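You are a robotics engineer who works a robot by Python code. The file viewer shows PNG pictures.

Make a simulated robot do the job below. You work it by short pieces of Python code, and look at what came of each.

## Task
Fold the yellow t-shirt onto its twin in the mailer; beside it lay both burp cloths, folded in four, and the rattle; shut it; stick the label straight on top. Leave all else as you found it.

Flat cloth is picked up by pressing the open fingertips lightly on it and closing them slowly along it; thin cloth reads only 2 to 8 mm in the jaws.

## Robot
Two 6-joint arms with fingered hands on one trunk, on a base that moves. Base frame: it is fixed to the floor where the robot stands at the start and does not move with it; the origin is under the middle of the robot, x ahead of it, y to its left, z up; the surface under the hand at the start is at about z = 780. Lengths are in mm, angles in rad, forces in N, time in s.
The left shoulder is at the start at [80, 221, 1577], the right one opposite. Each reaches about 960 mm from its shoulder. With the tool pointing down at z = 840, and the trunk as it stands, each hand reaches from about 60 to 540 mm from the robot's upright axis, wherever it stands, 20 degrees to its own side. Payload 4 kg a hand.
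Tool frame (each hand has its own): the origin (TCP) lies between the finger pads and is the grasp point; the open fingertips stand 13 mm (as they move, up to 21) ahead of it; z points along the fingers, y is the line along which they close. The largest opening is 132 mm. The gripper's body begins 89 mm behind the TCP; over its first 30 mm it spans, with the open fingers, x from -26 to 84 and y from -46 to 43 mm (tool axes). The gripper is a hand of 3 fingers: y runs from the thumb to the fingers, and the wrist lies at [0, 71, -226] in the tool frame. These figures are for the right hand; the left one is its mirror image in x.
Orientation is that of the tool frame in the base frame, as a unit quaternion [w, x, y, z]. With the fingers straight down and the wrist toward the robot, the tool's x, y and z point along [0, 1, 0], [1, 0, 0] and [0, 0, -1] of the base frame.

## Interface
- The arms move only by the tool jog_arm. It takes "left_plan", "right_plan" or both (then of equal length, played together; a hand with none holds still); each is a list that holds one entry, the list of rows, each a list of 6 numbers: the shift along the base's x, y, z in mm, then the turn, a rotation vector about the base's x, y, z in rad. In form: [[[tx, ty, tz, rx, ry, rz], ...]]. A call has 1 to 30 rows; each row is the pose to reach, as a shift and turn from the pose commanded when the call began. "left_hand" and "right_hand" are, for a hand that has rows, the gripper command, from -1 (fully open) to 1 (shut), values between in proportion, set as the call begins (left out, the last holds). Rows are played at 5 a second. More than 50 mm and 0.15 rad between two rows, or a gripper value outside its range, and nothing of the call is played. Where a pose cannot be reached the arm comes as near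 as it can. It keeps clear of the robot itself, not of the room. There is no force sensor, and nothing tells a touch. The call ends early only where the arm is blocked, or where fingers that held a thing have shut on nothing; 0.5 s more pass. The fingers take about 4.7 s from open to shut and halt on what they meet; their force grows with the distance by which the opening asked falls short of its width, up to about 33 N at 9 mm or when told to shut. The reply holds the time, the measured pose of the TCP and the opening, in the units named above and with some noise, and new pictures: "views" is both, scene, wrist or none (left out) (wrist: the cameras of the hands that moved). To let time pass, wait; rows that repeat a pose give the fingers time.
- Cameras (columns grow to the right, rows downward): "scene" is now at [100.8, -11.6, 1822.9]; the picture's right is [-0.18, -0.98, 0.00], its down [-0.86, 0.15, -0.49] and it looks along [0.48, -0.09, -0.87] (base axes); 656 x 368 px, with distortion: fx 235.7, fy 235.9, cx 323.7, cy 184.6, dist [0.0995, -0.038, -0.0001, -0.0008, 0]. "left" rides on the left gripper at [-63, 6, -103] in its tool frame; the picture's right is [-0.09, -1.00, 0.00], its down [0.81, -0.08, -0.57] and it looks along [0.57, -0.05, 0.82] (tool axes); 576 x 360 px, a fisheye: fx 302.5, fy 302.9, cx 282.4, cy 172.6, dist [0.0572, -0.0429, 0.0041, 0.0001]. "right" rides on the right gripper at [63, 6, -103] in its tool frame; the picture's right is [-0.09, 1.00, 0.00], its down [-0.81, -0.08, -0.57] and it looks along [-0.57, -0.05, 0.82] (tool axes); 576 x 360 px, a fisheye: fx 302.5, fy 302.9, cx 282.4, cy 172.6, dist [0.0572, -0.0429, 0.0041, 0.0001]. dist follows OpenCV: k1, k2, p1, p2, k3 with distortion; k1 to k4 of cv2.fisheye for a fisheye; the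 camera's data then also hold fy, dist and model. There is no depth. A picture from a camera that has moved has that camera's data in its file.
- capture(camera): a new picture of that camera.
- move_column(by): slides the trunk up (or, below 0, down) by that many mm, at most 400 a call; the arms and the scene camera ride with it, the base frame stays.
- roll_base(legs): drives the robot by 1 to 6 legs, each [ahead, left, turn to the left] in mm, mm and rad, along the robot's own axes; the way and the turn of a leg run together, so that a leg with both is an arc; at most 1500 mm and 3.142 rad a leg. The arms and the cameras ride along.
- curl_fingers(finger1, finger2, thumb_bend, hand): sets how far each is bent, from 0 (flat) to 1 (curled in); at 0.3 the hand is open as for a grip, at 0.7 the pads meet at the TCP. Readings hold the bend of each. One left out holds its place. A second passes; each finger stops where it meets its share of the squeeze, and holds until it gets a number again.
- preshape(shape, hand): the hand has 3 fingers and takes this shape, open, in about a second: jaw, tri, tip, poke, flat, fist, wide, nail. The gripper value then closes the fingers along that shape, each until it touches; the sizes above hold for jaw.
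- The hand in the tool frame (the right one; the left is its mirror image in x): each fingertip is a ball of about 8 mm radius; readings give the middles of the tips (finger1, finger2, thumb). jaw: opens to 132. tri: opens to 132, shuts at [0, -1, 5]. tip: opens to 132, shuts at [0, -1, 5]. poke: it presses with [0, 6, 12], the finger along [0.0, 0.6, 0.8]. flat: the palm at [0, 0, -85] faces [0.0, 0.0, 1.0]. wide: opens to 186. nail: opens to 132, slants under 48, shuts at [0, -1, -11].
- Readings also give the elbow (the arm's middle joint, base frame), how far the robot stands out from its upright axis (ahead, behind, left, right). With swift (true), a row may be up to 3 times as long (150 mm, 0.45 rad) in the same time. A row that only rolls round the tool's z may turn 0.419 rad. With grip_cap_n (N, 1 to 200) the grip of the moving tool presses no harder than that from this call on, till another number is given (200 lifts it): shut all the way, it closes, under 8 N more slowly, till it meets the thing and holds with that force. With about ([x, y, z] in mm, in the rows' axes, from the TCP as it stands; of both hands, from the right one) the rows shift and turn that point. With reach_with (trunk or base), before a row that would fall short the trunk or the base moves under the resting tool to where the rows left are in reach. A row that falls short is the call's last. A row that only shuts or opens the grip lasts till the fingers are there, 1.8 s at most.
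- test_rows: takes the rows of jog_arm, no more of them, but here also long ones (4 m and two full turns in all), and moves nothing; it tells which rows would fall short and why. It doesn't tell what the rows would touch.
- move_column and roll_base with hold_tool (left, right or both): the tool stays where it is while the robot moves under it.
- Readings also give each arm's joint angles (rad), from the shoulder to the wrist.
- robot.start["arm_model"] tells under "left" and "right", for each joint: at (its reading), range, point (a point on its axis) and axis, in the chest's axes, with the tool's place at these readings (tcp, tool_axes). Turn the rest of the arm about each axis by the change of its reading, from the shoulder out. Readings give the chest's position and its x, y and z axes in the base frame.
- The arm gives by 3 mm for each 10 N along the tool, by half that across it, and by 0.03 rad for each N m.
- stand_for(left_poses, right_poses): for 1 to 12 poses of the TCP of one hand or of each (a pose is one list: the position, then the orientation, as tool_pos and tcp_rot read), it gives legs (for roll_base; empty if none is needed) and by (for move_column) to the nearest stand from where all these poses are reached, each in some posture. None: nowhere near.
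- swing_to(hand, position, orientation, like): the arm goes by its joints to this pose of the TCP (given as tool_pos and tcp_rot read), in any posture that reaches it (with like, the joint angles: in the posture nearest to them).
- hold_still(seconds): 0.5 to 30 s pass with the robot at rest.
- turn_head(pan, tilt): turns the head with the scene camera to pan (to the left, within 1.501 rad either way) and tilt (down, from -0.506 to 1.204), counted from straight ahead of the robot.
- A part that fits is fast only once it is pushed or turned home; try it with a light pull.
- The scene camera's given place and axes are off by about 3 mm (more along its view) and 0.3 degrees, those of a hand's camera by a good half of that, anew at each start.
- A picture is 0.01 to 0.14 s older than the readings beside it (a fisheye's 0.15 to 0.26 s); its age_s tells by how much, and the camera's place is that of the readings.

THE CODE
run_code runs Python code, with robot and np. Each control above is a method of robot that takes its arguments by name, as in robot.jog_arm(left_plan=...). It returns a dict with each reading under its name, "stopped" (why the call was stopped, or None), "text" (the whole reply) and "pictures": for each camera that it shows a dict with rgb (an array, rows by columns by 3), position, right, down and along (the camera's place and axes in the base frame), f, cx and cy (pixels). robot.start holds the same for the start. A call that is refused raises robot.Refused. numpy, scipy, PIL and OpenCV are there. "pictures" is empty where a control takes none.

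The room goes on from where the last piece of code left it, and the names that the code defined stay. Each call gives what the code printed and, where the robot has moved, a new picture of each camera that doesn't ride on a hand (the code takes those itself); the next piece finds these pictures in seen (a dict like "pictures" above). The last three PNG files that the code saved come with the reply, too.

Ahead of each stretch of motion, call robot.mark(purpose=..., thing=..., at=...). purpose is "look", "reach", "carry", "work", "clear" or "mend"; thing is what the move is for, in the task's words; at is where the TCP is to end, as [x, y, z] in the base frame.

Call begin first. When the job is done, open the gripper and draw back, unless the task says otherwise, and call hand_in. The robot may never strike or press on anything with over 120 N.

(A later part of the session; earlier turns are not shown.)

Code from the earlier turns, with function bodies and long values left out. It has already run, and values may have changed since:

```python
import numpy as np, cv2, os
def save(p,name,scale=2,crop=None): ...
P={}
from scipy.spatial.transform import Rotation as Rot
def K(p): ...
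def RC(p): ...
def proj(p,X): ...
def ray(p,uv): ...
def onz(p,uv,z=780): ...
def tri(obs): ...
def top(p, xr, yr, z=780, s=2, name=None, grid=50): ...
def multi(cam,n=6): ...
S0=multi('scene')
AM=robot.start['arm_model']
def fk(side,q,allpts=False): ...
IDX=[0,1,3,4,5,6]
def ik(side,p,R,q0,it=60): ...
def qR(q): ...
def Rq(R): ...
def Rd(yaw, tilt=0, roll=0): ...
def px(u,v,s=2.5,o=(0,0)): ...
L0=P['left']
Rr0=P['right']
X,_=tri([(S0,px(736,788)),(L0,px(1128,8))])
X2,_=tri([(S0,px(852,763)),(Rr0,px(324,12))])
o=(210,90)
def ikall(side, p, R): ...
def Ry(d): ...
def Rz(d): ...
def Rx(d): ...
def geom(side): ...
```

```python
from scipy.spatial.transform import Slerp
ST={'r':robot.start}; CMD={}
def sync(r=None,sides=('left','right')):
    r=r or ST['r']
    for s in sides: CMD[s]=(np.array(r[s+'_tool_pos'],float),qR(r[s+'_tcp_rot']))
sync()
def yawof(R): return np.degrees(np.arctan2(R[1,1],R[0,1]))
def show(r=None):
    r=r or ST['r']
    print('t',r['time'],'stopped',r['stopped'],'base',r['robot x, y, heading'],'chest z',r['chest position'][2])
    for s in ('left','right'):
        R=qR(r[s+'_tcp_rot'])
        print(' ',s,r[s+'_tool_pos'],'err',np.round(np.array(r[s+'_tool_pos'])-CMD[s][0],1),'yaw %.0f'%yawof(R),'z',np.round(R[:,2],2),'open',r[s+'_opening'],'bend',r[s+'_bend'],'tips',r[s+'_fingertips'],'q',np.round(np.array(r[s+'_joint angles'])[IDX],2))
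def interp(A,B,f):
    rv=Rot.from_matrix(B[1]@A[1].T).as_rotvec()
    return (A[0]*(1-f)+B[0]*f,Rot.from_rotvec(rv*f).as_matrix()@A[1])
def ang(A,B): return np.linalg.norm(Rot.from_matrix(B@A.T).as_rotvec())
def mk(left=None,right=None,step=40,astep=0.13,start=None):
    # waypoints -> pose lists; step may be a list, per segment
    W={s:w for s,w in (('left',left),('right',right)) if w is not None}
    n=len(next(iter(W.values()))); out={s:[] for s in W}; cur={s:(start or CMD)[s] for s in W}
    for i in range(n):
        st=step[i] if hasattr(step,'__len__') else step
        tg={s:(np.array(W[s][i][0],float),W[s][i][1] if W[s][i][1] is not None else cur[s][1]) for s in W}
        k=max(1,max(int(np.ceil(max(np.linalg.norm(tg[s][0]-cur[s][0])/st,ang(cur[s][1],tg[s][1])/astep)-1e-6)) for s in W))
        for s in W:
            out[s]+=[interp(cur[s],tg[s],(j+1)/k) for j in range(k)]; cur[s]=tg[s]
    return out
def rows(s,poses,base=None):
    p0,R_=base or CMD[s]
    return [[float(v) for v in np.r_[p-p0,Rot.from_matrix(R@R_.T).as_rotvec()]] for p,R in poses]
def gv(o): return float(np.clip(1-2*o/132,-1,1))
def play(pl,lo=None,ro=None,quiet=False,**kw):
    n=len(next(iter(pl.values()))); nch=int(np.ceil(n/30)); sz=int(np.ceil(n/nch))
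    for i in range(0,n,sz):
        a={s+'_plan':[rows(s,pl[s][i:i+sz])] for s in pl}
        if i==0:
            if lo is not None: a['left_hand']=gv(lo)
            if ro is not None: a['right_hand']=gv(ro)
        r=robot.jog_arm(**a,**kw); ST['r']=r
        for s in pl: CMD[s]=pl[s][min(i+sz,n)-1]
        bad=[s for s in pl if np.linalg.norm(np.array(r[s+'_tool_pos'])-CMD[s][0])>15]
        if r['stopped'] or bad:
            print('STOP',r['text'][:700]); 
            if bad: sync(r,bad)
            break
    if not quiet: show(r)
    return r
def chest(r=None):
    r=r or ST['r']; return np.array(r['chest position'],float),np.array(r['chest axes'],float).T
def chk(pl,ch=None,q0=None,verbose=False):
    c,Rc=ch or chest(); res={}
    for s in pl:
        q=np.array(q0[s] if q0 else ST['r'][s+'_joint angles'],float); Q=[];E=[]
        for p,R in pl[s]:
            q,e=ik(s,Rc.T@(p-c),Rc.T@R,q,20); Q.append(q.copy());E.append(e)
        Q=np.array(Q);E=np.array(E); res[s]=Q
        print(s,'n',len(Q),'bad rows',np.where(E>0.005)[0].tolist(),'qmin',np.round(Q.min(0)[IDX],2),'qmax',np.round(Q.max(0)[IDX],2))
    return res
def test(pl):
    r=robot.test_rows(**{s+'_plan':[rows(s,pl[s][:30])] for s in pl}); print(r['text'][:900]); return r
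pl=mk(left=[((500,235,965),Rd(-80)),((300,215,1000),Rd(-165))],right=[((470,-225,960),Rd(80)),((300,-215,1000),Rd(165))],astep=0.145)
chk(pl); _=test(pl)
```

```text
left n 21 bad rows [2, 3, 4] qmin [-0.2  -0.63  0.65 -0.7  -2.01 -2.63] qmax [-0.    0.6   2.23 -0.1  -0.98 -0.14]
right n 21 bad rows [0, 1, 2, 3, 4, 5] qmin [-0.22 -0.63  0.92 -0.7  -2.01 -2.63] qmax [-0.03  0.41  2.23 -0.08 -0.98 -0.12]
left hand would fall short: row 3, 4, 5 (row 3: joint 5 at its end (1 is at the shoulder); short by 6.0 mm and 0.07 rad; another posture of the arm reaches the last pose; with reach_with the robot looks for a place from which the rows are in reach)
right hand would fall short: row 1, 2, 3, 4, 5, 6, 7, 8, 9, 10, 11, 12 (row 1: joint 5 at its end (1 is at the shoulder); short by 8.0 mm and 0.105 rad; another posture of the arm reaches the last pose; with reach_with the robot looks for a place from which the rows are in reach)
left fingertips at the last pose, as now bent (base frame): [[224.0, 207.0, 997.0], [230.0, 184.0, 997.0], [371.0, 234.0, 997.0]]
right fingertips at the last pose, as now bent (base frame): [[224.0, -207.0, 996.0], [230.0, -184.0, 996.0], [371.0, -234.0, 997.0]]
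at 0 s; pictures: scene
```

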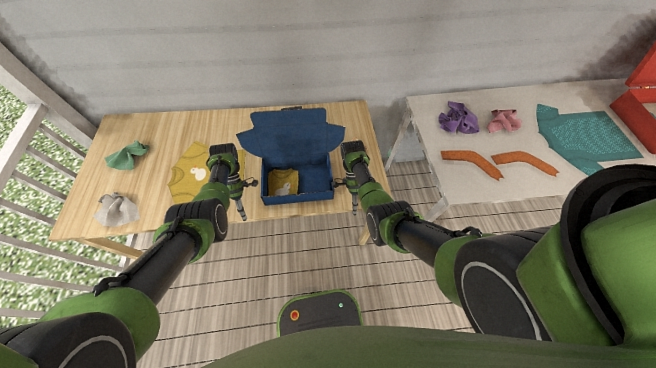

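```python
pl=mk(left=[((545,232,930),Ry(-8)@Rd(-45)),((440,228,965),Rd(-105)),((300,215,1000),Rd(-165))],right=[((505,-220,918),Ry(-10)@Rd(45)),((425,-220,960),Rd(105)),((300,-215,1000),Rd(165))],astep=0.148)
Q=chk(pl)
t=test(pl)
if 'short' not in t['text']:
    robot.mark(purpose='reach',thing='yellow t-shirt',at=[300,215,1000])
    play(pl,lo=44,ro=44)
    S1=multi('scene'); save(S1,'c1.png',6,(140,90,420,230))
```

```text
left n 22 bad rows [] qmin [-0.2  -0.63  0.67 -0.7  -1.96 -2.63] qmax [-0.    0.59  2.23 -0.09 -0.98 -0.13]
right n 22 bad rows [0] qmin [-0.23 -0.63  0.94 -0.7  -2.01 -2.63] qmax [-0.04  0.4   2.23 -0.08 -0.98 -0.1 ]
every row is in reach
left fingertips at the last pose, as now bent (base frame): [[224.0, 207.0, 997.0], [230.0, 184.0, 997.0], [371.0, 234.0, 997.0]]
right fingertips at the last pose, as now bent (base frame): [[224.0, -207.0, 996.0], [230.0, -184.0, 996.0], [371.0, -234.0, 997.0]]
t 5.2 stopped None base [-1.9, 4.1, 0.0] chest z 1577.2
  left [298.9, 214.8, 1001.6] err [-1.1 -0.2  1.6] yaw -165 z [-0.  0. -1.] open 44.0 bend [0.57, 0.57, 0.56] tips [[-12.2, 28.8, 4.9], [12.1, 29.5, 5.7], [0.4, -31.1, 3.7]] q [-0.16 -0.63  2.24 -0.33 -0.98 -2.62]
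  right [299.2, -215.2, 1000.6] err [-0.8 -0.2  0.6] yaw 165 z [-0.  0. -1.] open 43.8 bend [0.57, 0.57, 0.57] tips [[11.5, 29.9, 5.0], [-10.8, 30.1, 5.0], [-0.8, -31.4, 4.1]] q [-0.15 -0.63  2.24 -0.31 -0.98 -2.64]
at 5 s; pictures: scene, c1.png
```

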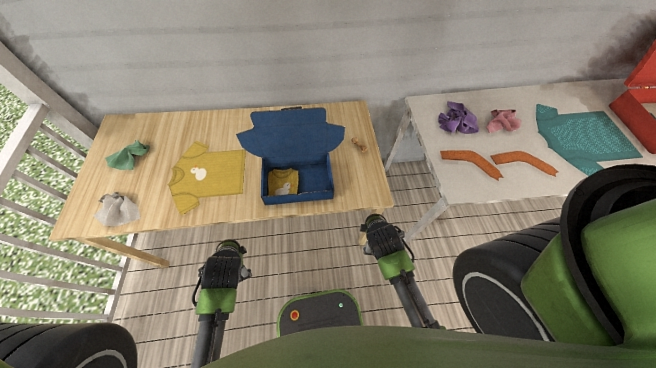

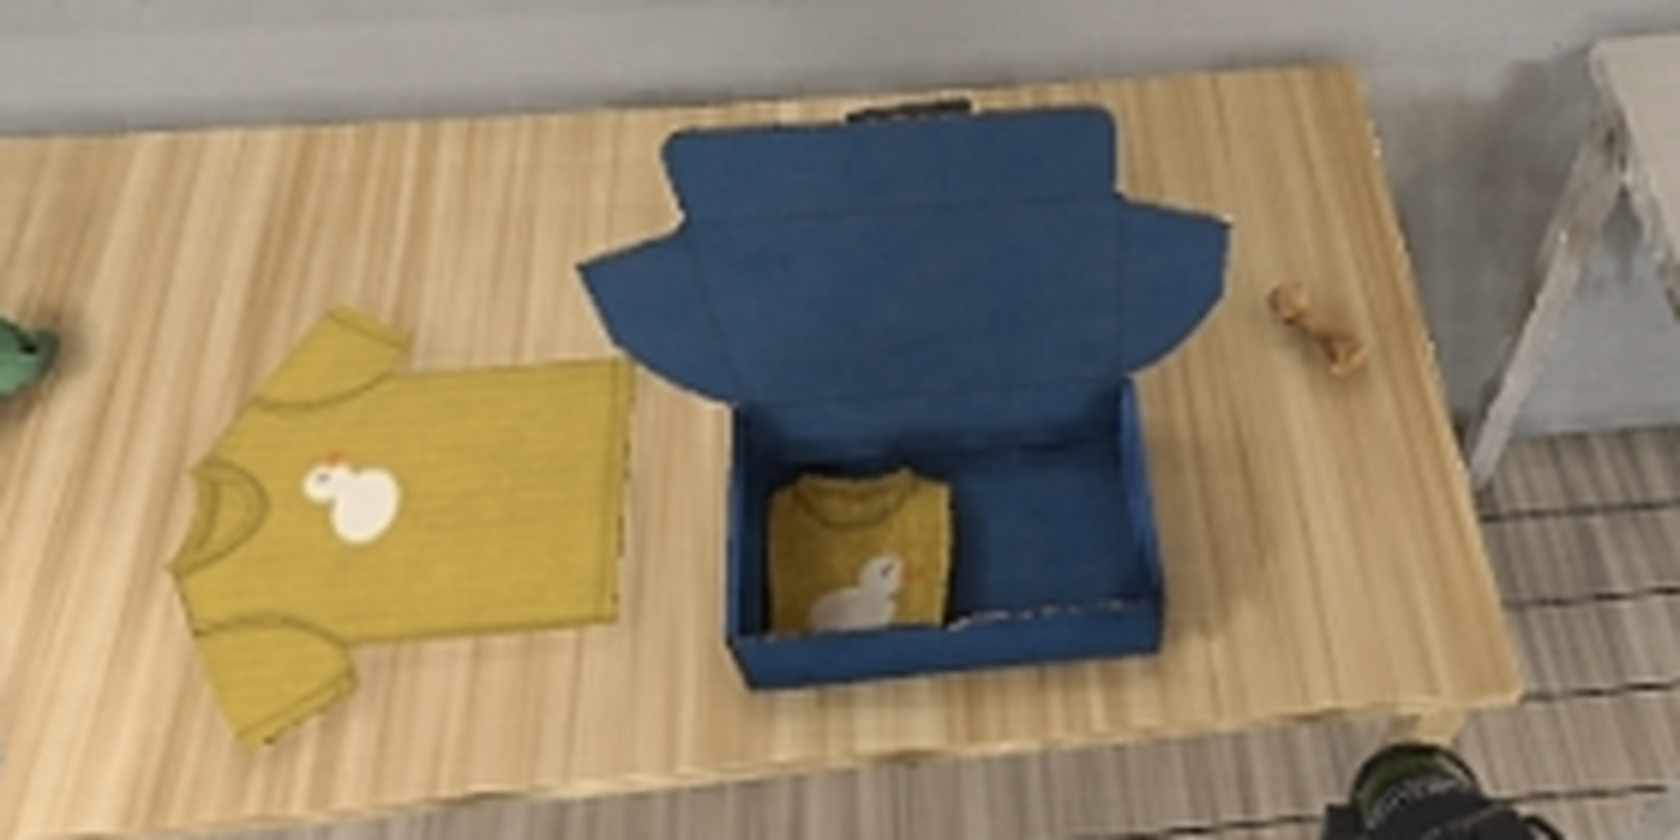

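```python
def arc_leg(x,y,h,r=None):
    # leg that ends at (x,y,h), assuming a constant twist
    x0,y0,h0=(r or ST['r'])['robot x, y, heading']
    d=Rz(-np.degrees(h0))[:2,:2]@np.array([x-x0,y-y0]); t=h-h0
    if abs(t)<1e-4: return [float(d[0]),float(d[1]),0.]
    V=np.array([[np.sin(t),-(1-np.cos(t))],[1-np.cos(t),np.sin(t)]])/t
    v=np.linalg.solve(V,d); return [float(v[0]),float(v[1]),float(t)]
def drive(x,y,h,**kw):
    leg=arc_leg(x,y,h); r=robot.roll_base(legs=[leg],**kw); ST['r']=r; sync(); print('leg',np.round(leg,3)); show(); return r
def column(by,**kw):
    r=robot.move_column(by=by,**kw); ST['r']=r; sync(); show(); return r
robot.mark(purpose='reach',thing='yellow t-shirt',at=[655,715,920])
drive(335,530,-0.085)
column(-80)
S2=multi('scene'); save(S2,'c1.png',2.5)
top(S2,(520,1200),(150,1100),780,1.6,'top.png',50)
```

```text
leg [ 3.14346e+02  5.39902e+02 -8.50000e-02]
t 8.9 stopped None base [334.5, 525.3, -0.087] chest z 1577.2
  left [652.4, 709.5, 1002.0] err [0. 0. 0.] yaw -170 z [-0.  0. -1.] open 44.0 bend [0.57, 0.57, 0.56] tips [[-12.2, 28.8, 4.9], [12.1, 29.5, 5.7], [0.4, -31.1, 3.7]] q [-0.16 -0.63  2.24 -0.32 -0.98 -2.63]
  right [616.0, 281.0, 1000.5] err [0. 0. 0.] yaw 160 z [-0.  0. -1.] open 43.8 bend [0.57, 0.57, 0.57] tips [[11.5, 29.9, 5.0], [-10.8, 30.1, 5.0], [-0.8, -31.4, 4.1]] q [-0.16 -0.63  2.24 -0.32 -0.98 -2.63]
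t 10.4 stopped None base [334.7, 525.5, -0.087] chest z 1497.2
  left [653.5, 710.6, 922.7] err [0. 0. 0.] yaw -170 z [-0.  0. -1.] open 44.0 bend [0.57, 0.57, 0.56] tips [[-12.2, 28.8, 4.9], [12.1, 29.5, 5.7], [0.4, -31.1, 3.7]] q [-0.16 -0.63  2.24 -0.32 -0.99 -2.63]
  right [617.1, 282.1, 921.4] err [0. 0. 0.] yaw 160 z [-0.  0. -1.] open 43.8 bend [0.57, 0.57, 0.57] tips [[11.5, 29.9, 5.0], [-10.8, 30.1, 5.0], [-0.8, -31.4, 4.1]] q [-0.15 -0.63  2.24 -0.32 -0.98 -2.64]
at 10 s; pictures: scene, c1.png, top.png
```

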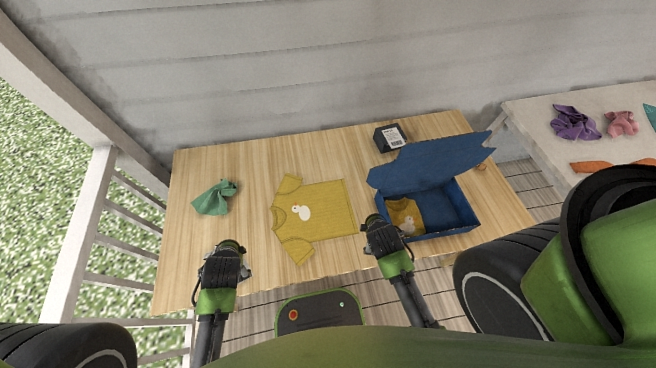

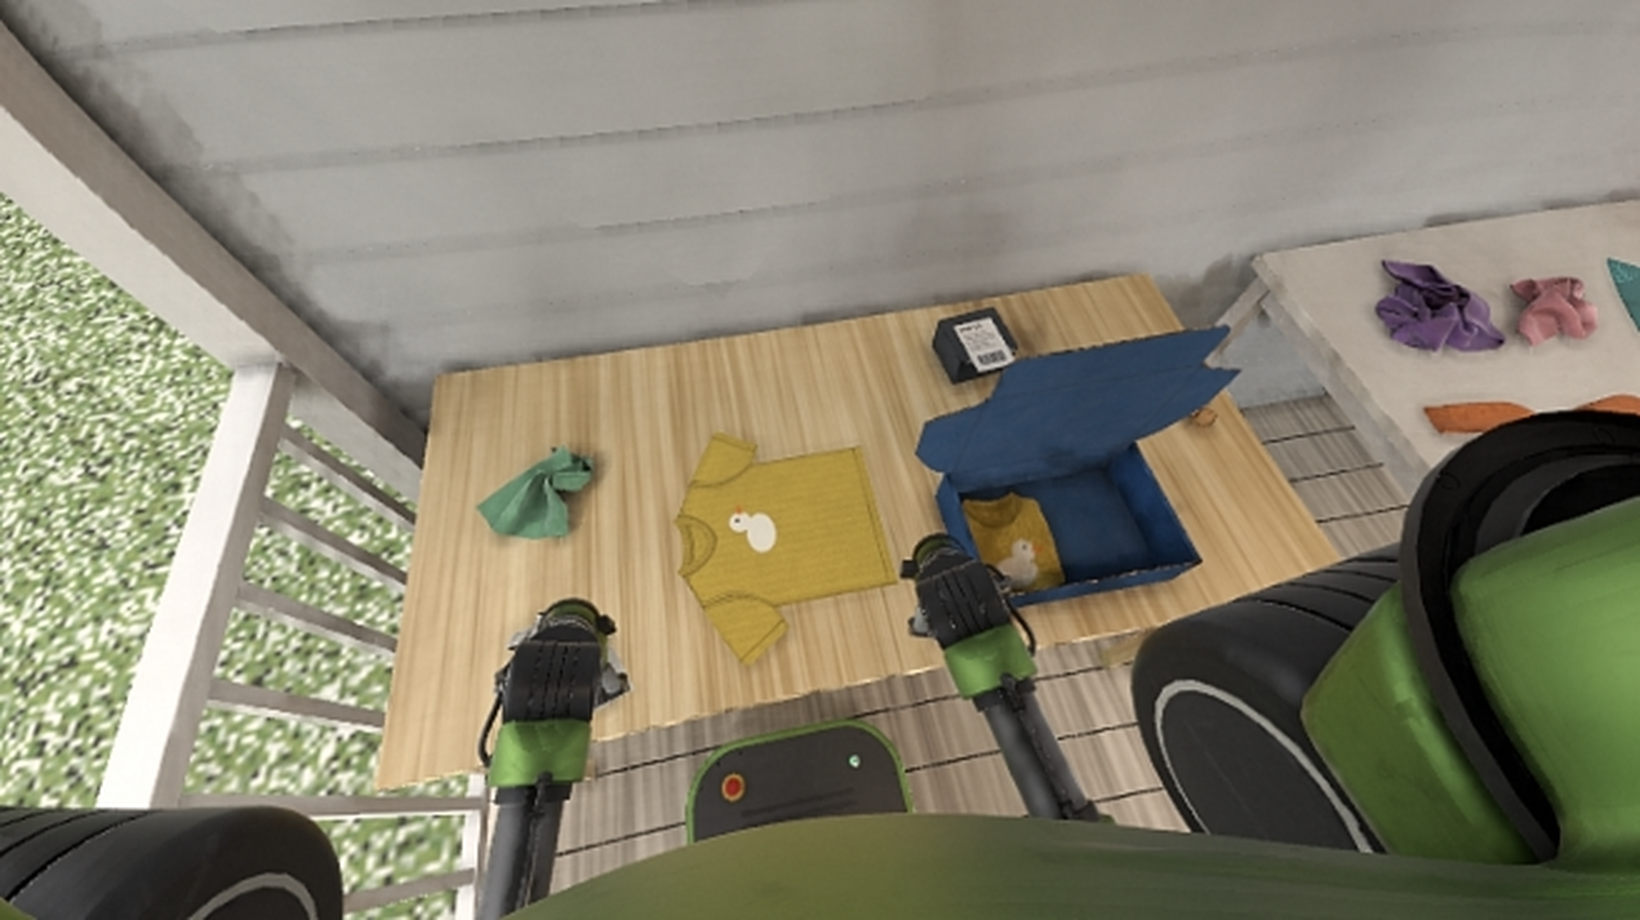

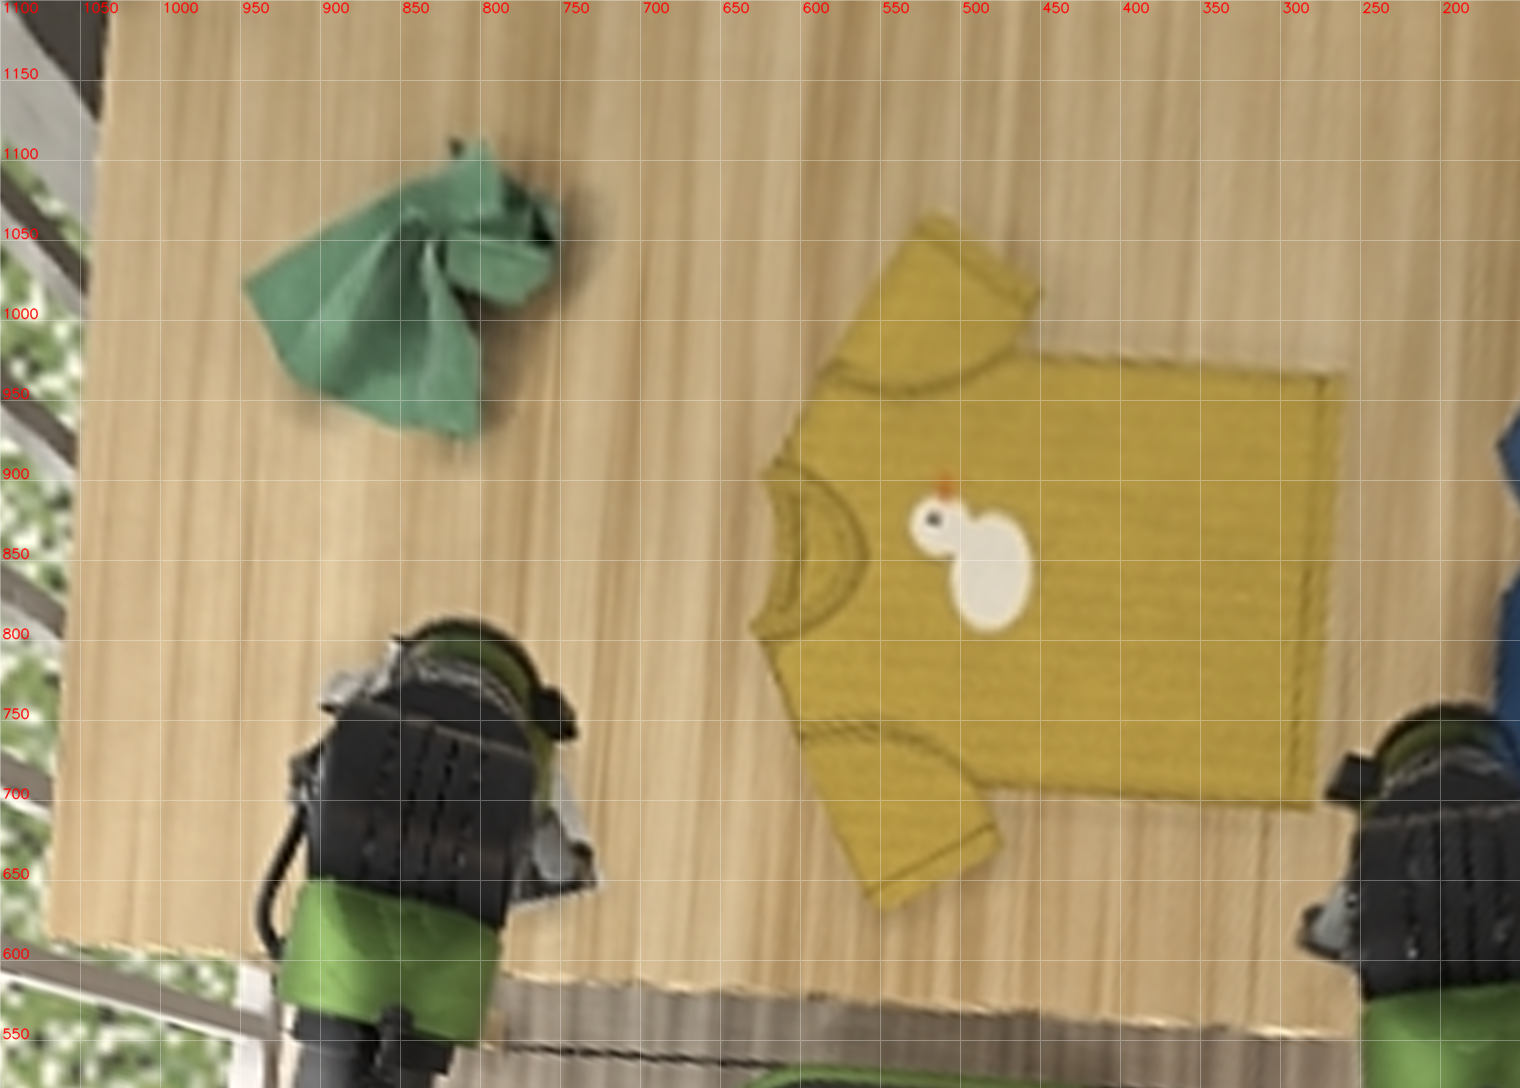

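```python
L1=multi('left',3);R1=multi('right',3)
save(L1,'left.png',2.5);save(R1,'right.png',2.5)
save(S2,'c1.png',9,(350,110,510,250))
```

```text
at 10 s; pictures: left.png, right.png, c1.png
```

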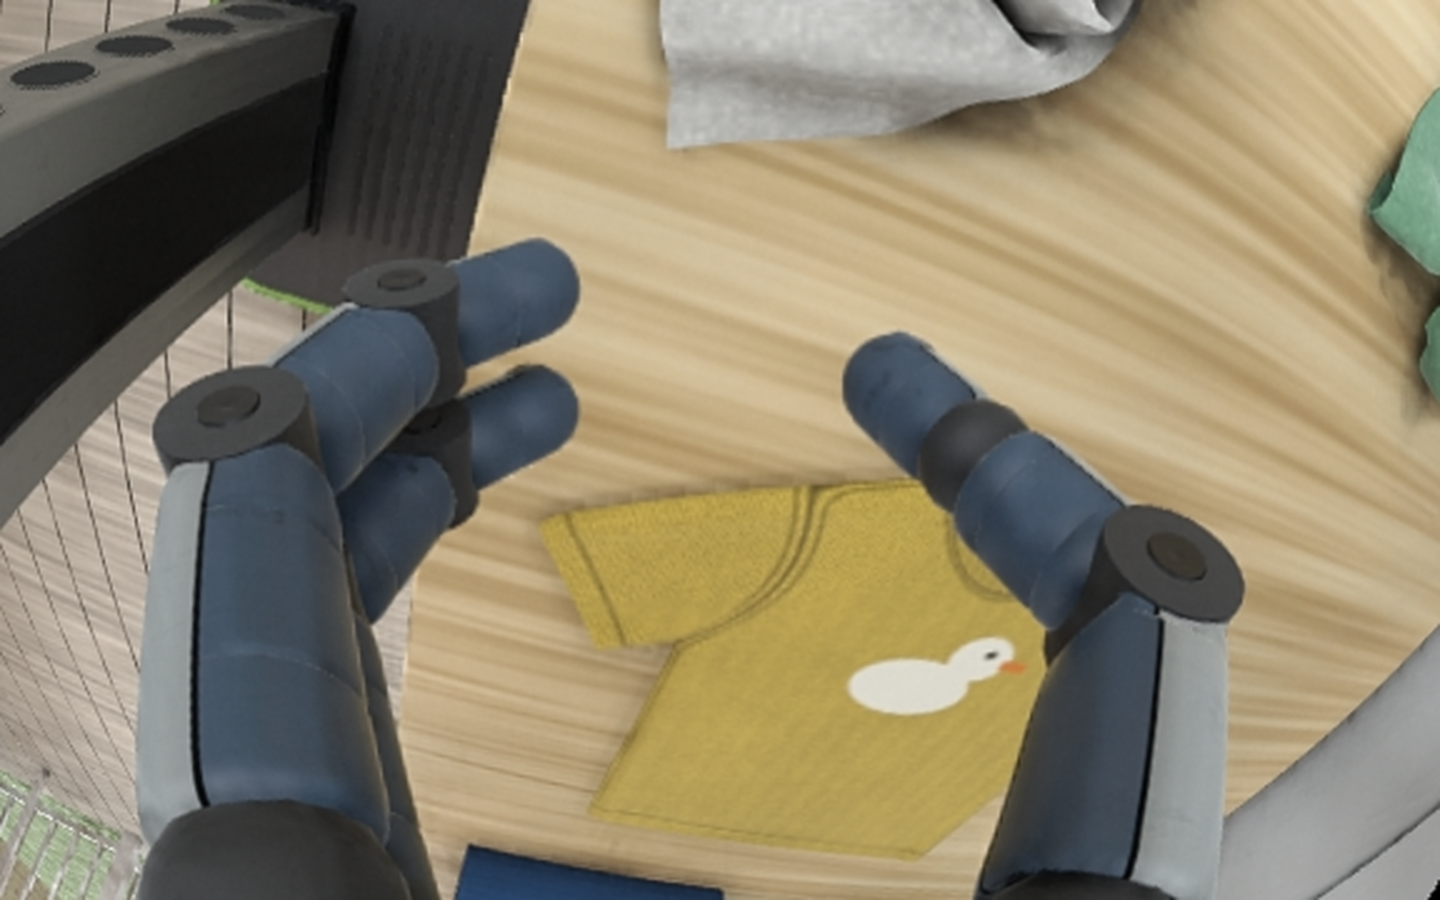

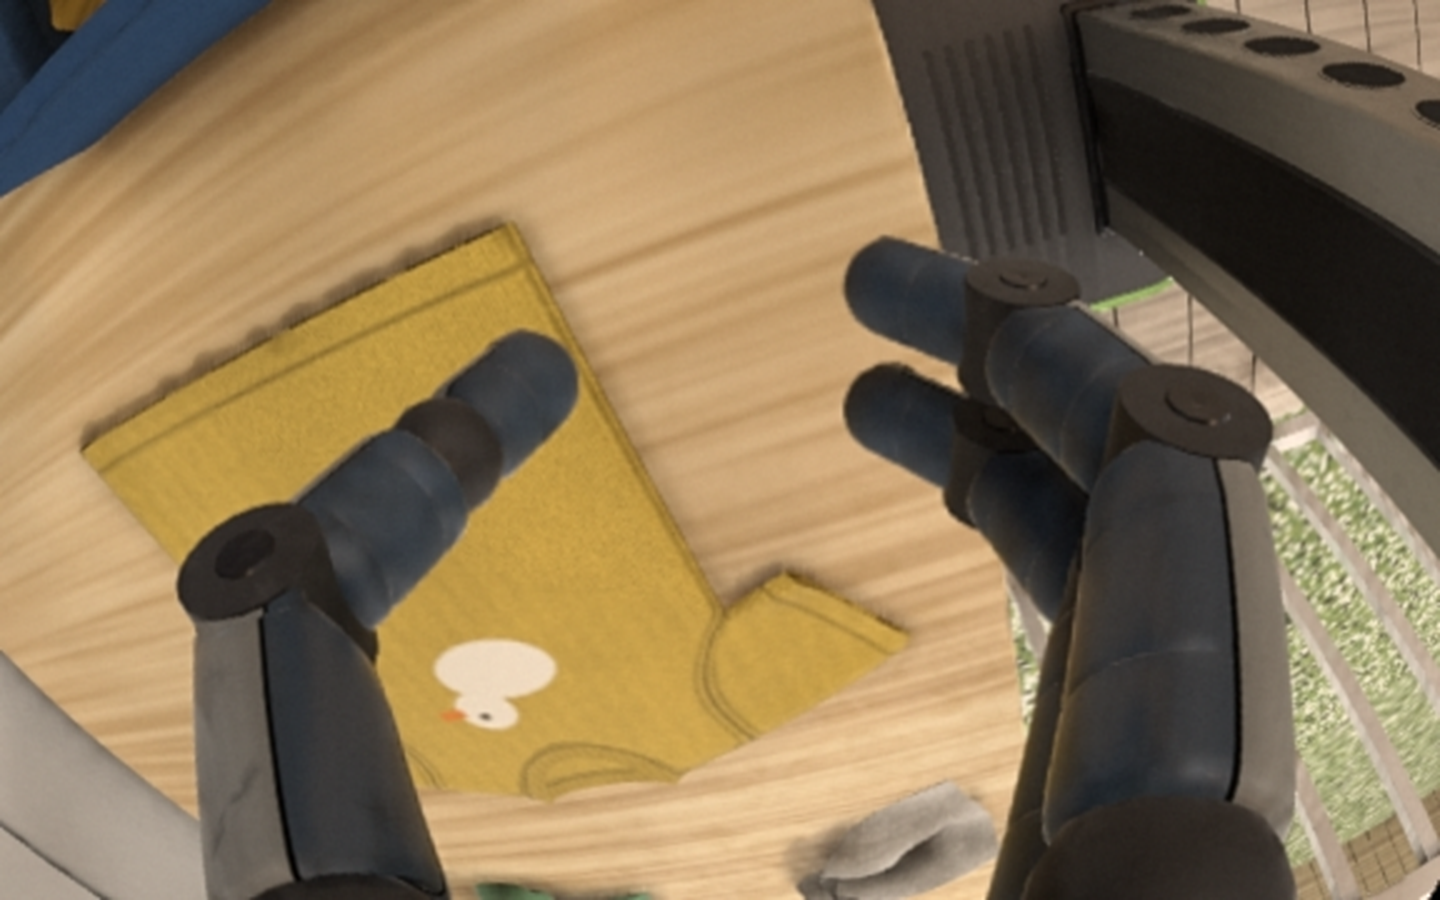

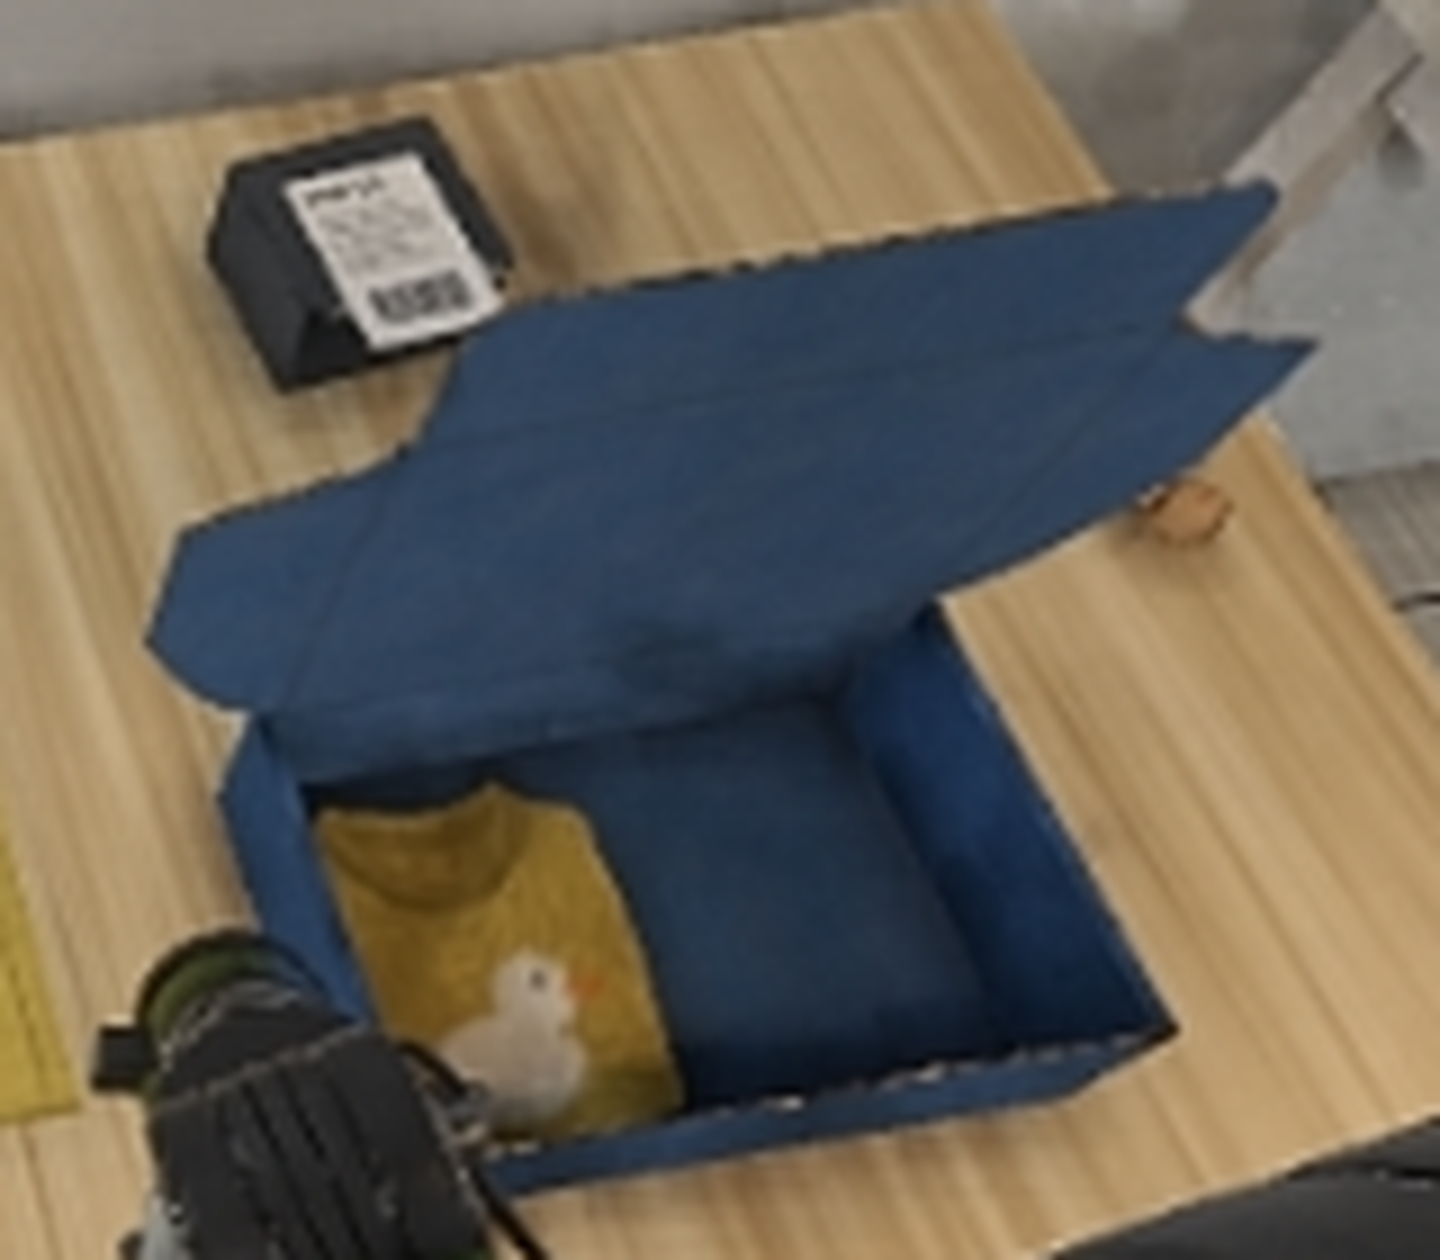

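```python
pairs={'sleeve tip':((539,523),(909,635)),'sleeve low':((598,648),(784,571)),'armpit':((675,648),(724,611)),'hem near':((588,813),(512,222)),'hem far':((917,859),(81,449)),'eye':((991,656),(485,716)),'beak':((1026,668),(440,717))}
for k,(a,b) in pairs.items(): print(k,*tri([(L1,px(*a)),(R1,px(*b))]), 'scene px',np.round(proj(S2,tri([(L1,px(*a)),(R1,px(*b))])[0]),1))
o1=(140,90);o2=(350,110)
mp={'wing L tip':((577,266),(182,530)),'wing L 2':((612,345),(146,642)),'wing R tip':((1230,222),(1318,342)),'crease L':((684,222),(415,445)),'crease R':((1117,193),(1183,318)),
'hinge R':((1130,375),(938,597)),'hinge L':((728,403),(252,712)),'front top R':((1164,597),(1180,1027)),'front bot R':((1160,650),(1065,1092)),'flap R':((1110,108),(1275,182)),'flap L':((668,135),(470,335)),
'twin collar R':((905,467),(492,783)),'twin corner R':((948,485),(583,812)),'twin eye':((884,568),(538,980)),'disp TL':((845,117),(228,160)),'disp TR':((968,100),(428,117)),'table BR':((1353,62),(985,0))}
for k,(a,b) in mp.items(): print(k,*tri([(S1,px(*a,6,o1)),(S2,px(*b,9,o2))]))
top(L1,(550,1100),(200,700),780,2,'left.png',50);_=top(R1,(550,1100),(200,700),780,2,'right.png',50)
```

```text
sleeve tip [624.5 539.7 778.8] [0.5 0.5] scene px [[301.5 267. ]]
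sleeve low [664.5 464.1 780.8] [0.5 0.5] scene px [[317.8 251.3]]
armpit [701.  476.5 781.5] [0.4 0.4] scene px [[312.6 243.3]]
hem near [687.6 272.6 778.5] [0.5 0.5] scene px [[360.8 233.9]]
hem far [953.3 252.5 781.5] [0.2 0.2] scene px [[345.8 179.6]]
eye [867.8 506.9 780.6] [0.5 0.5] scene px [[296.9 208.8]]
beak [896.8 499.3 779.7] [0.2 0.2] scene px [[297.3 202.7]]
wing L tip [ 825.5  230.1 1055.1] [0.4 0.4]
wing L 2 [823.9 231.7 971.7] [1. 1.]
wing R tip [ 793.4 -229.3 1049.5] [0.5 0.5]
crease L [ 817.5  148.4 1091.9] [0.2 0.2]
crease R [ 794.9 -146.  1091.6] [0.1 0.1]
hinge R [ 796.7 -159.   882.1] [0.9 0.9]
hinge L [821.3 167.1 885.8] [0.1 0.1]
front top R [ 586.9 -145.3  880.5] [0.5 0.5]
front bot R [ 587.3 -145.8  791.2] [0.7 0.7]
flap R [ 802.4 -142.  1159. ] [0.8 0.8]
flap L [ 823.7  142.3 1154.9] [5.3 5.3]
twin collar R [791.   37.9 804.3] [0. 0.]
twin corner R [764.7   3.9 806.5] [0.1 0.1]
twin eye [689.4  65.2 813. ] [0.1 0.1]
disp TL [1155.1   45.6  860.6] [2. 2.]
disp TR [1155.   -70.5  861.6] [0.7 0.7]
table BR [1209.3 -470.8  792.5] [2.4 2.4]
at 10 s; pictures: left.png, right.png
```

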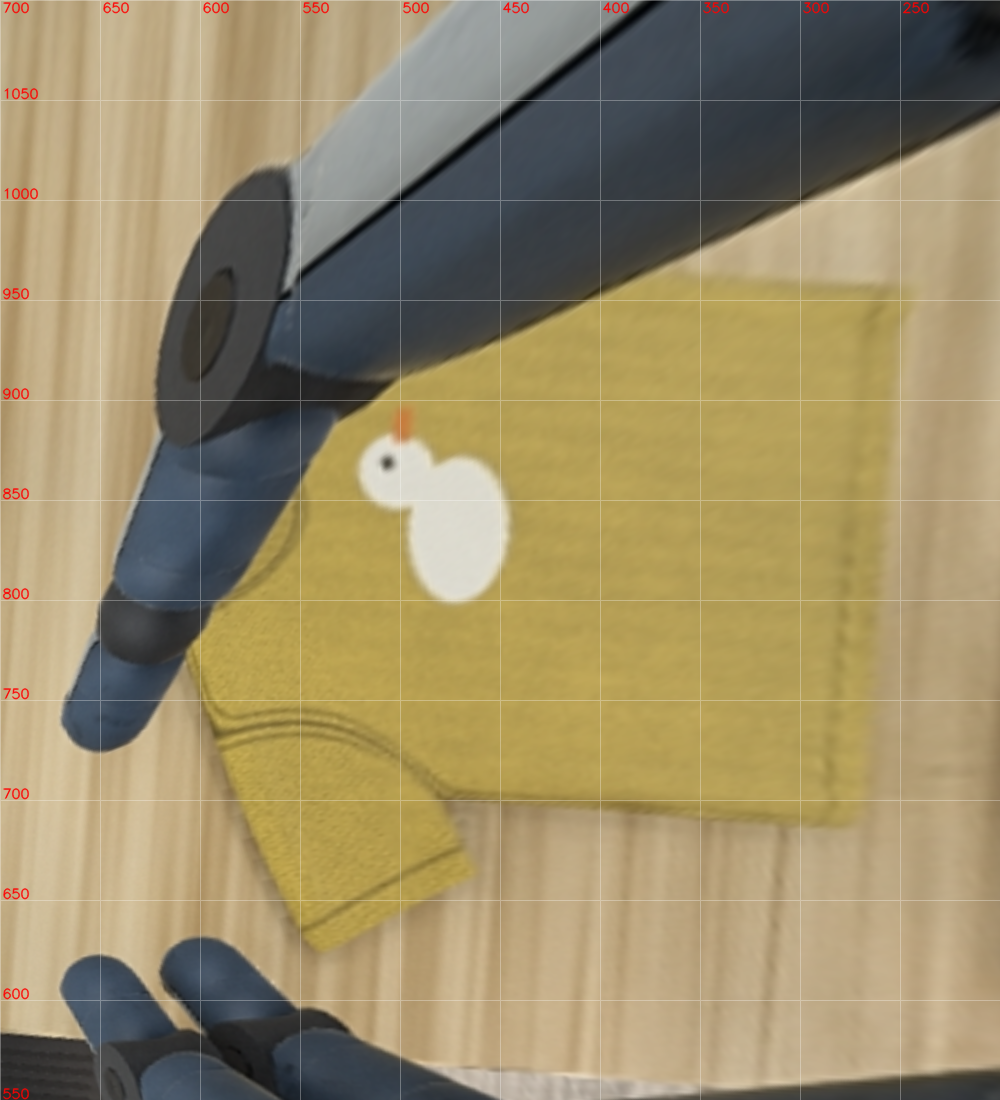

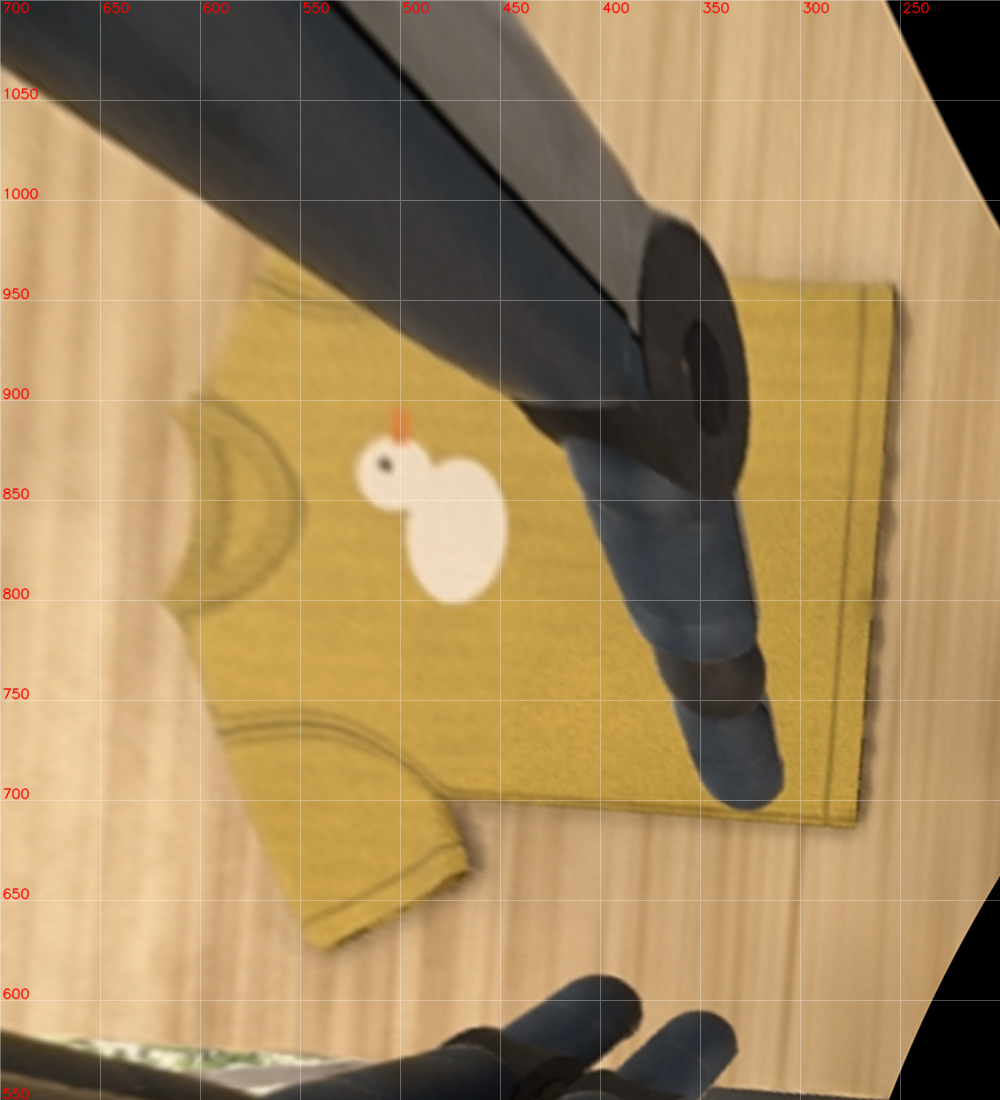

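```python
from scipy.optimize import least_squares
def topinv(u,v,xr,yr,s,z=780): return np.array([xr[1]-v/s,yr[1]-u/s,z])
W_={'tip':(624.5,539.7),'low':(664.5,464.1),'arm':(701,476.5),'hn':(687.3,272.3),'hf':(957,252.5),'eye':(867.8,506.9),'cn':(799,620),'cf':(894,614)}
t2={'tip':(886,915),'low':(1003,845),'arm':(982,788),'hn':(1315,809),'hf':(1346,373),'eye':(934,518),'cn':(750,625),'cf':(761,473)}
t1={'tip':(253,753),'low':(358,686),'arm':(348,648),'hn':(618,622),'hf':(636,357),'eye':(322,479),'cn':(165,567),'cf':(190,470)}
obs=[(S2,proj(S2,topinv(*t2[k],(520,1200),(150,1100),1.6))[0],np.r_[W_[k],780]) for k in W_]+[(S1,np.array(px(*t1[k],6,o1)),np.r_[W_[k],780]) for k in W_]
def corr(p,x):
    q=dict(p); R=RC(p); Rn=Rot.from_rotvec(x[:3]).as_matrix()@R
    q['right'],q['down'],q['along']=Rn; q['position']=p['position']+R.T@x[3:]; return q
def res(x): return np.r_[np.concatenate([(proj(corr(p,x),X)[0]-uv)/0.4 for p,uv,X in obs]),x[:3]/0.005,x[3:]/np.array([3,3,6])]
sol=least_squares(res,np.zeros(6),x_scale=[.001]*3+[1]*3); SC=sol.x
print(np.degrees(SC[:3]),SC[3:],np.round(res(SC)*0.4,1))
def scene(n=5): return corr(multi('scene',n),SC)
S1c=corr(S1,SC);S2c=corr(S2,SC)
for k,(a,b) in mp.items(): print(k,*tri([(S1c,px(*a,6,o1)),(S2c,px(*b,9,o2))]))
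print(onz(S1c,[px(750,690,6,o1),px(1160,650,6,o1)],778))
for k,uv in {'twin L corner':(770,490),'twin collar L':(806,471),'twin R low':(948,615),'twin L low':(769,630)}.items(): print(k,onz(S1c,[px(*uv,6,o1)],798))
print(onz(S2c,[px(686,1100,9,o2),px(583,812,9,o2)],798))
_=top(S2c,(520,1200),(150,1100),780,1.6,'top.png',50)
```

```text
[ 0.2099383  -0.42913669  0.01683451] [1.98102896 2.38158239 7.56665421] [-0.6 -0.4  0.3  0.2  0.3 -0.1 -0.2  0.1 -0.2  0.   0.  -0.   0.3  0.5
  0.   0.3 -0.4 -0.4  0.7  0.1  0.1 -0.1 -0.1 -0.1 -0.3 -0.3  0.3 -0.1
  0.1  0.3 -0.3  0.1  0.3 -0.6  0.   0.3  0.3  0.5]
wing L tip [ 824.4  220.9 1042.1] [0.6 0.6]
wing L 2 [822.4 222.1 958.5] [1. 1.]
wing R tip [ 788.7 -238.  1042.1] [0.9 0.9]
crease L [ 815.9  139.2 1080.1] [0.2 0.2]
crease R [ 790.9 -154.8 1083.3] [0.6 0.6]
hinge R [ 791.8 -169.   873.7] [1.1 1.1]
hinge L [818.8 156.9 873.3] [0.2 0.2]
front top R [ 581.6 -154.3  873.9] [0.6 0.6]
front bot R [ 581.7 -155.3  784.4] [0.3 0.3]
flap R [ 798.8 -150.5 1150.7] [0.1 0.1]
flap L [ 822.4  133.4 1143.3] [4.8 4.8]
twin collar R [787.   27.3 793.5] [0.1 0.1]
twin corner R [760.4  -6.6 796.4] [0.2 0.2]
twin eye [685.3  55.1 802.8] [0.4 0.4]
disp TL [1153.    33.9  847. ] [2.5 2.5]
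disp TR [1151.8  -82.2  849.5] [1.2 1.2]
table BR [1203.  -482.5  783.9] [1.8 1.8]
[[ 607.9  172.3  778. ]
 [ 584.3 -156.   778. ]]
twin L corner [[780.5 141.2 798. ]]
twin collar L [[794.4 110.1 798. ]]
twin R low [[636.1   9.2 798. ]]
twin L low [[648.  150.9 798. ]]
[[617.6  15.1 798. ]
 [759.6  -5.5 798. ]]
at 10 s; pictures: top.png
```

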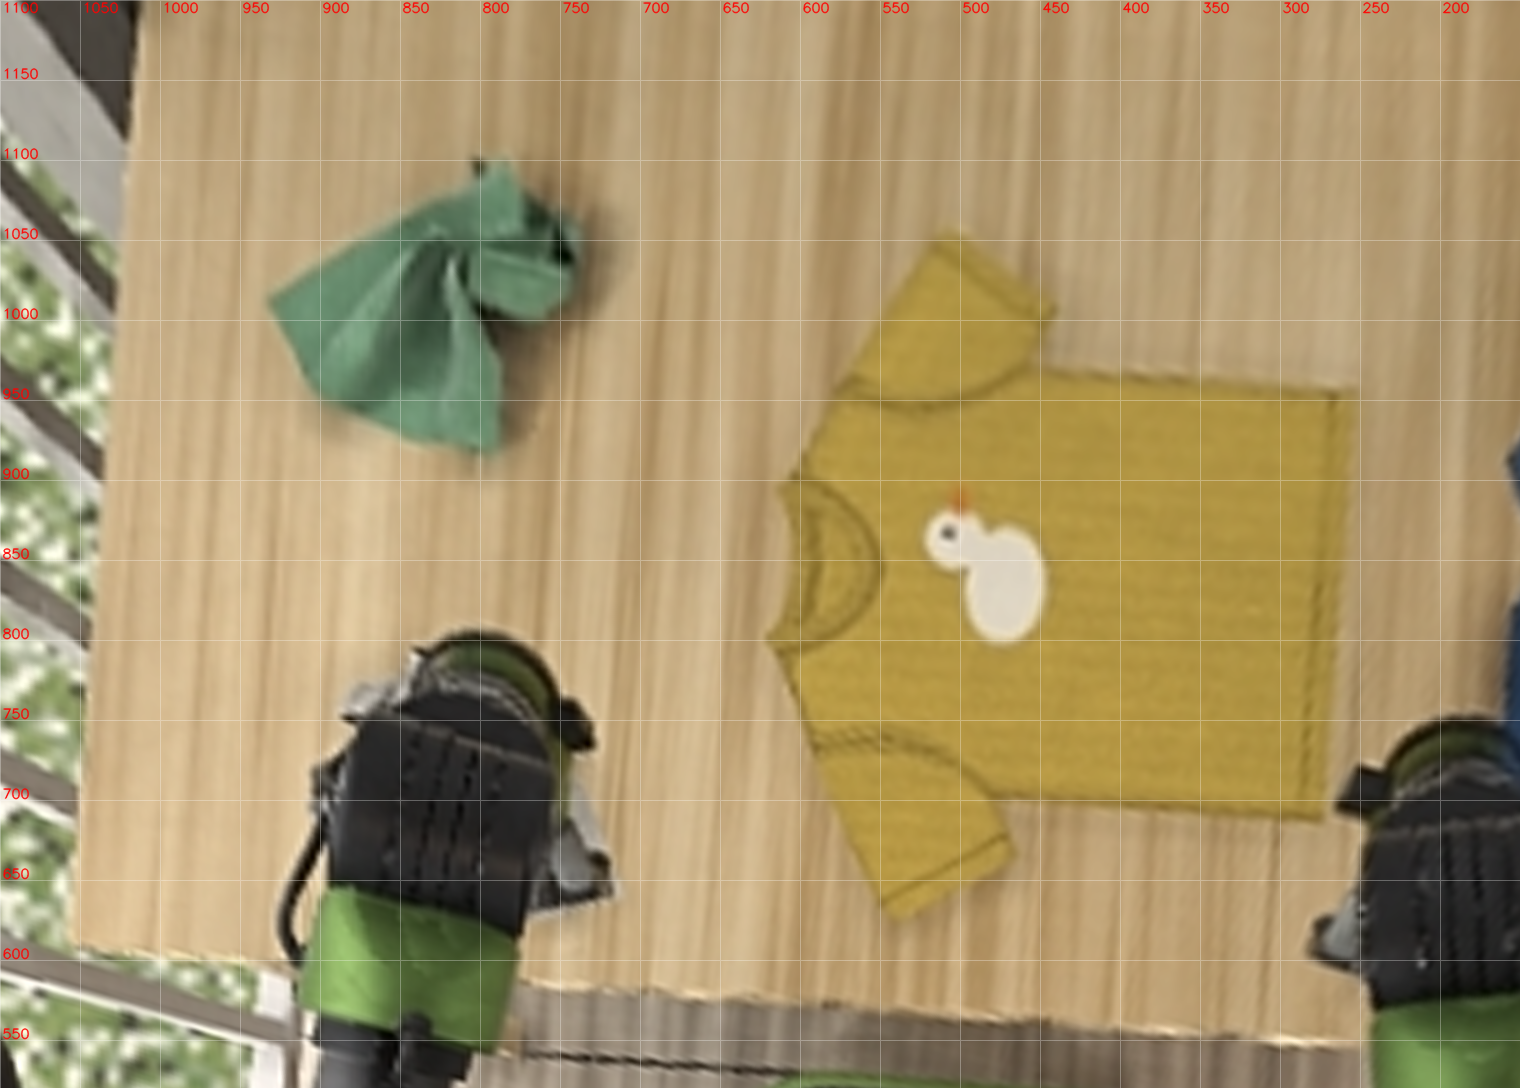

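```python
O=np.array([822.,262,0]); A_=np.array([0.9976,-0.069,0]); B_=np.array([0.069,0.9976,0]); Z=np.array([0,0,1.])
def sp(a,b,z): return O+a*A_+b*B_+z*Z
RL=Rd(-180);RR=Rd(164)
pl=mk(left=[(sp(-80,315,850),RL),(sp(-74,308,812),RL),(sp(-74,308,794),RL)],right=[(sp(-80,26,850),RR),(sp(-74,26,812),RR),(sp(-74,26,794),RR)],step=[40,22,9])
chk(pl)
# the later lift and lay-down, checked too
st={s:pl[s][-1] for s in pl}
pl2=mk(left=[(sp(-60,320,900),RL),(sp(-140,370,1090),RL),(sp(135,370,795),RL)],right=[(sp(-60,38,900),RR),(sp(-140,88,1090),RR),(sp(135,88,795),RR)],start=st)
chk({s:pl[s]+pl2[s] for s in pl})
robot.mark(purpose='reach',thing='yellow t-shirt',at=sp(-74,308,792).round().tolist())
play(pl,lo=50,ro=50)
L2=multi('left',2);R2=multi('right',2)
save(L2,'left.png',2);save(R2,'right.png',2)
```

```text
left n 9 bad rows [] qmin [-0.46 -0.54  1.53 -0.47 -1.01 -2.56] qmax [-0.25 -0.15  2.15 -0.36 -0.82 -2.37]
right n 9 bad rows [] qmin [-0.15 -0.54  1.58 -0.32 -0.98 -2.7 ] qmax [-0.15 -0.21  2.15 -0.28 -0.73 -2.64]
left n 29 bad rows [] qmin [-0.46 -0.54  0.84 -0.47 -1.61 -2.82] qmax [-0.15  0.4   2.53 -0.21 -0.57 -2.37]
right n 29 bad rows [] qmin [-0.44 -0.54  0.75 -0.46 -1.67 -2.71] qmax [-0.15  0.45  2.49 -0.27 -0.6  -2.43]
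t 12.7 stopped None base [334.7, 525.5, -0.087] chest z 1497.6
  left [770.1, 574.2, 795.3] err [ 0.7 -0.2  1.3] yaw 180 z [-0.  0. -1.] open 50.2 bend [0.55, 0.55, 0.55] tips [[-12.4, 32.2, 4.8], [12.4, 31.8, 5.1], [0.1, -33.3, 3.7]] q [-0.46 -0.16  1.54 -0.48 -0.83 -2.37]
  right [750.8, 293.0, 795.5] err [ 0.8 -0.   1.5] yaw 164 z [-0. -0. -1.] open 49.7 bend [0.55, 0.55, 0.55] tips [[12.1, 32.4, 5.5], [-11.7, 32.0, 5.2], [-0.2, -34.0, 3.8]] q [-0.15 -0.22  1.6  -0.32 -0.74 -2.64]
at 13 s; pictures: scene, left.png, right.png
```

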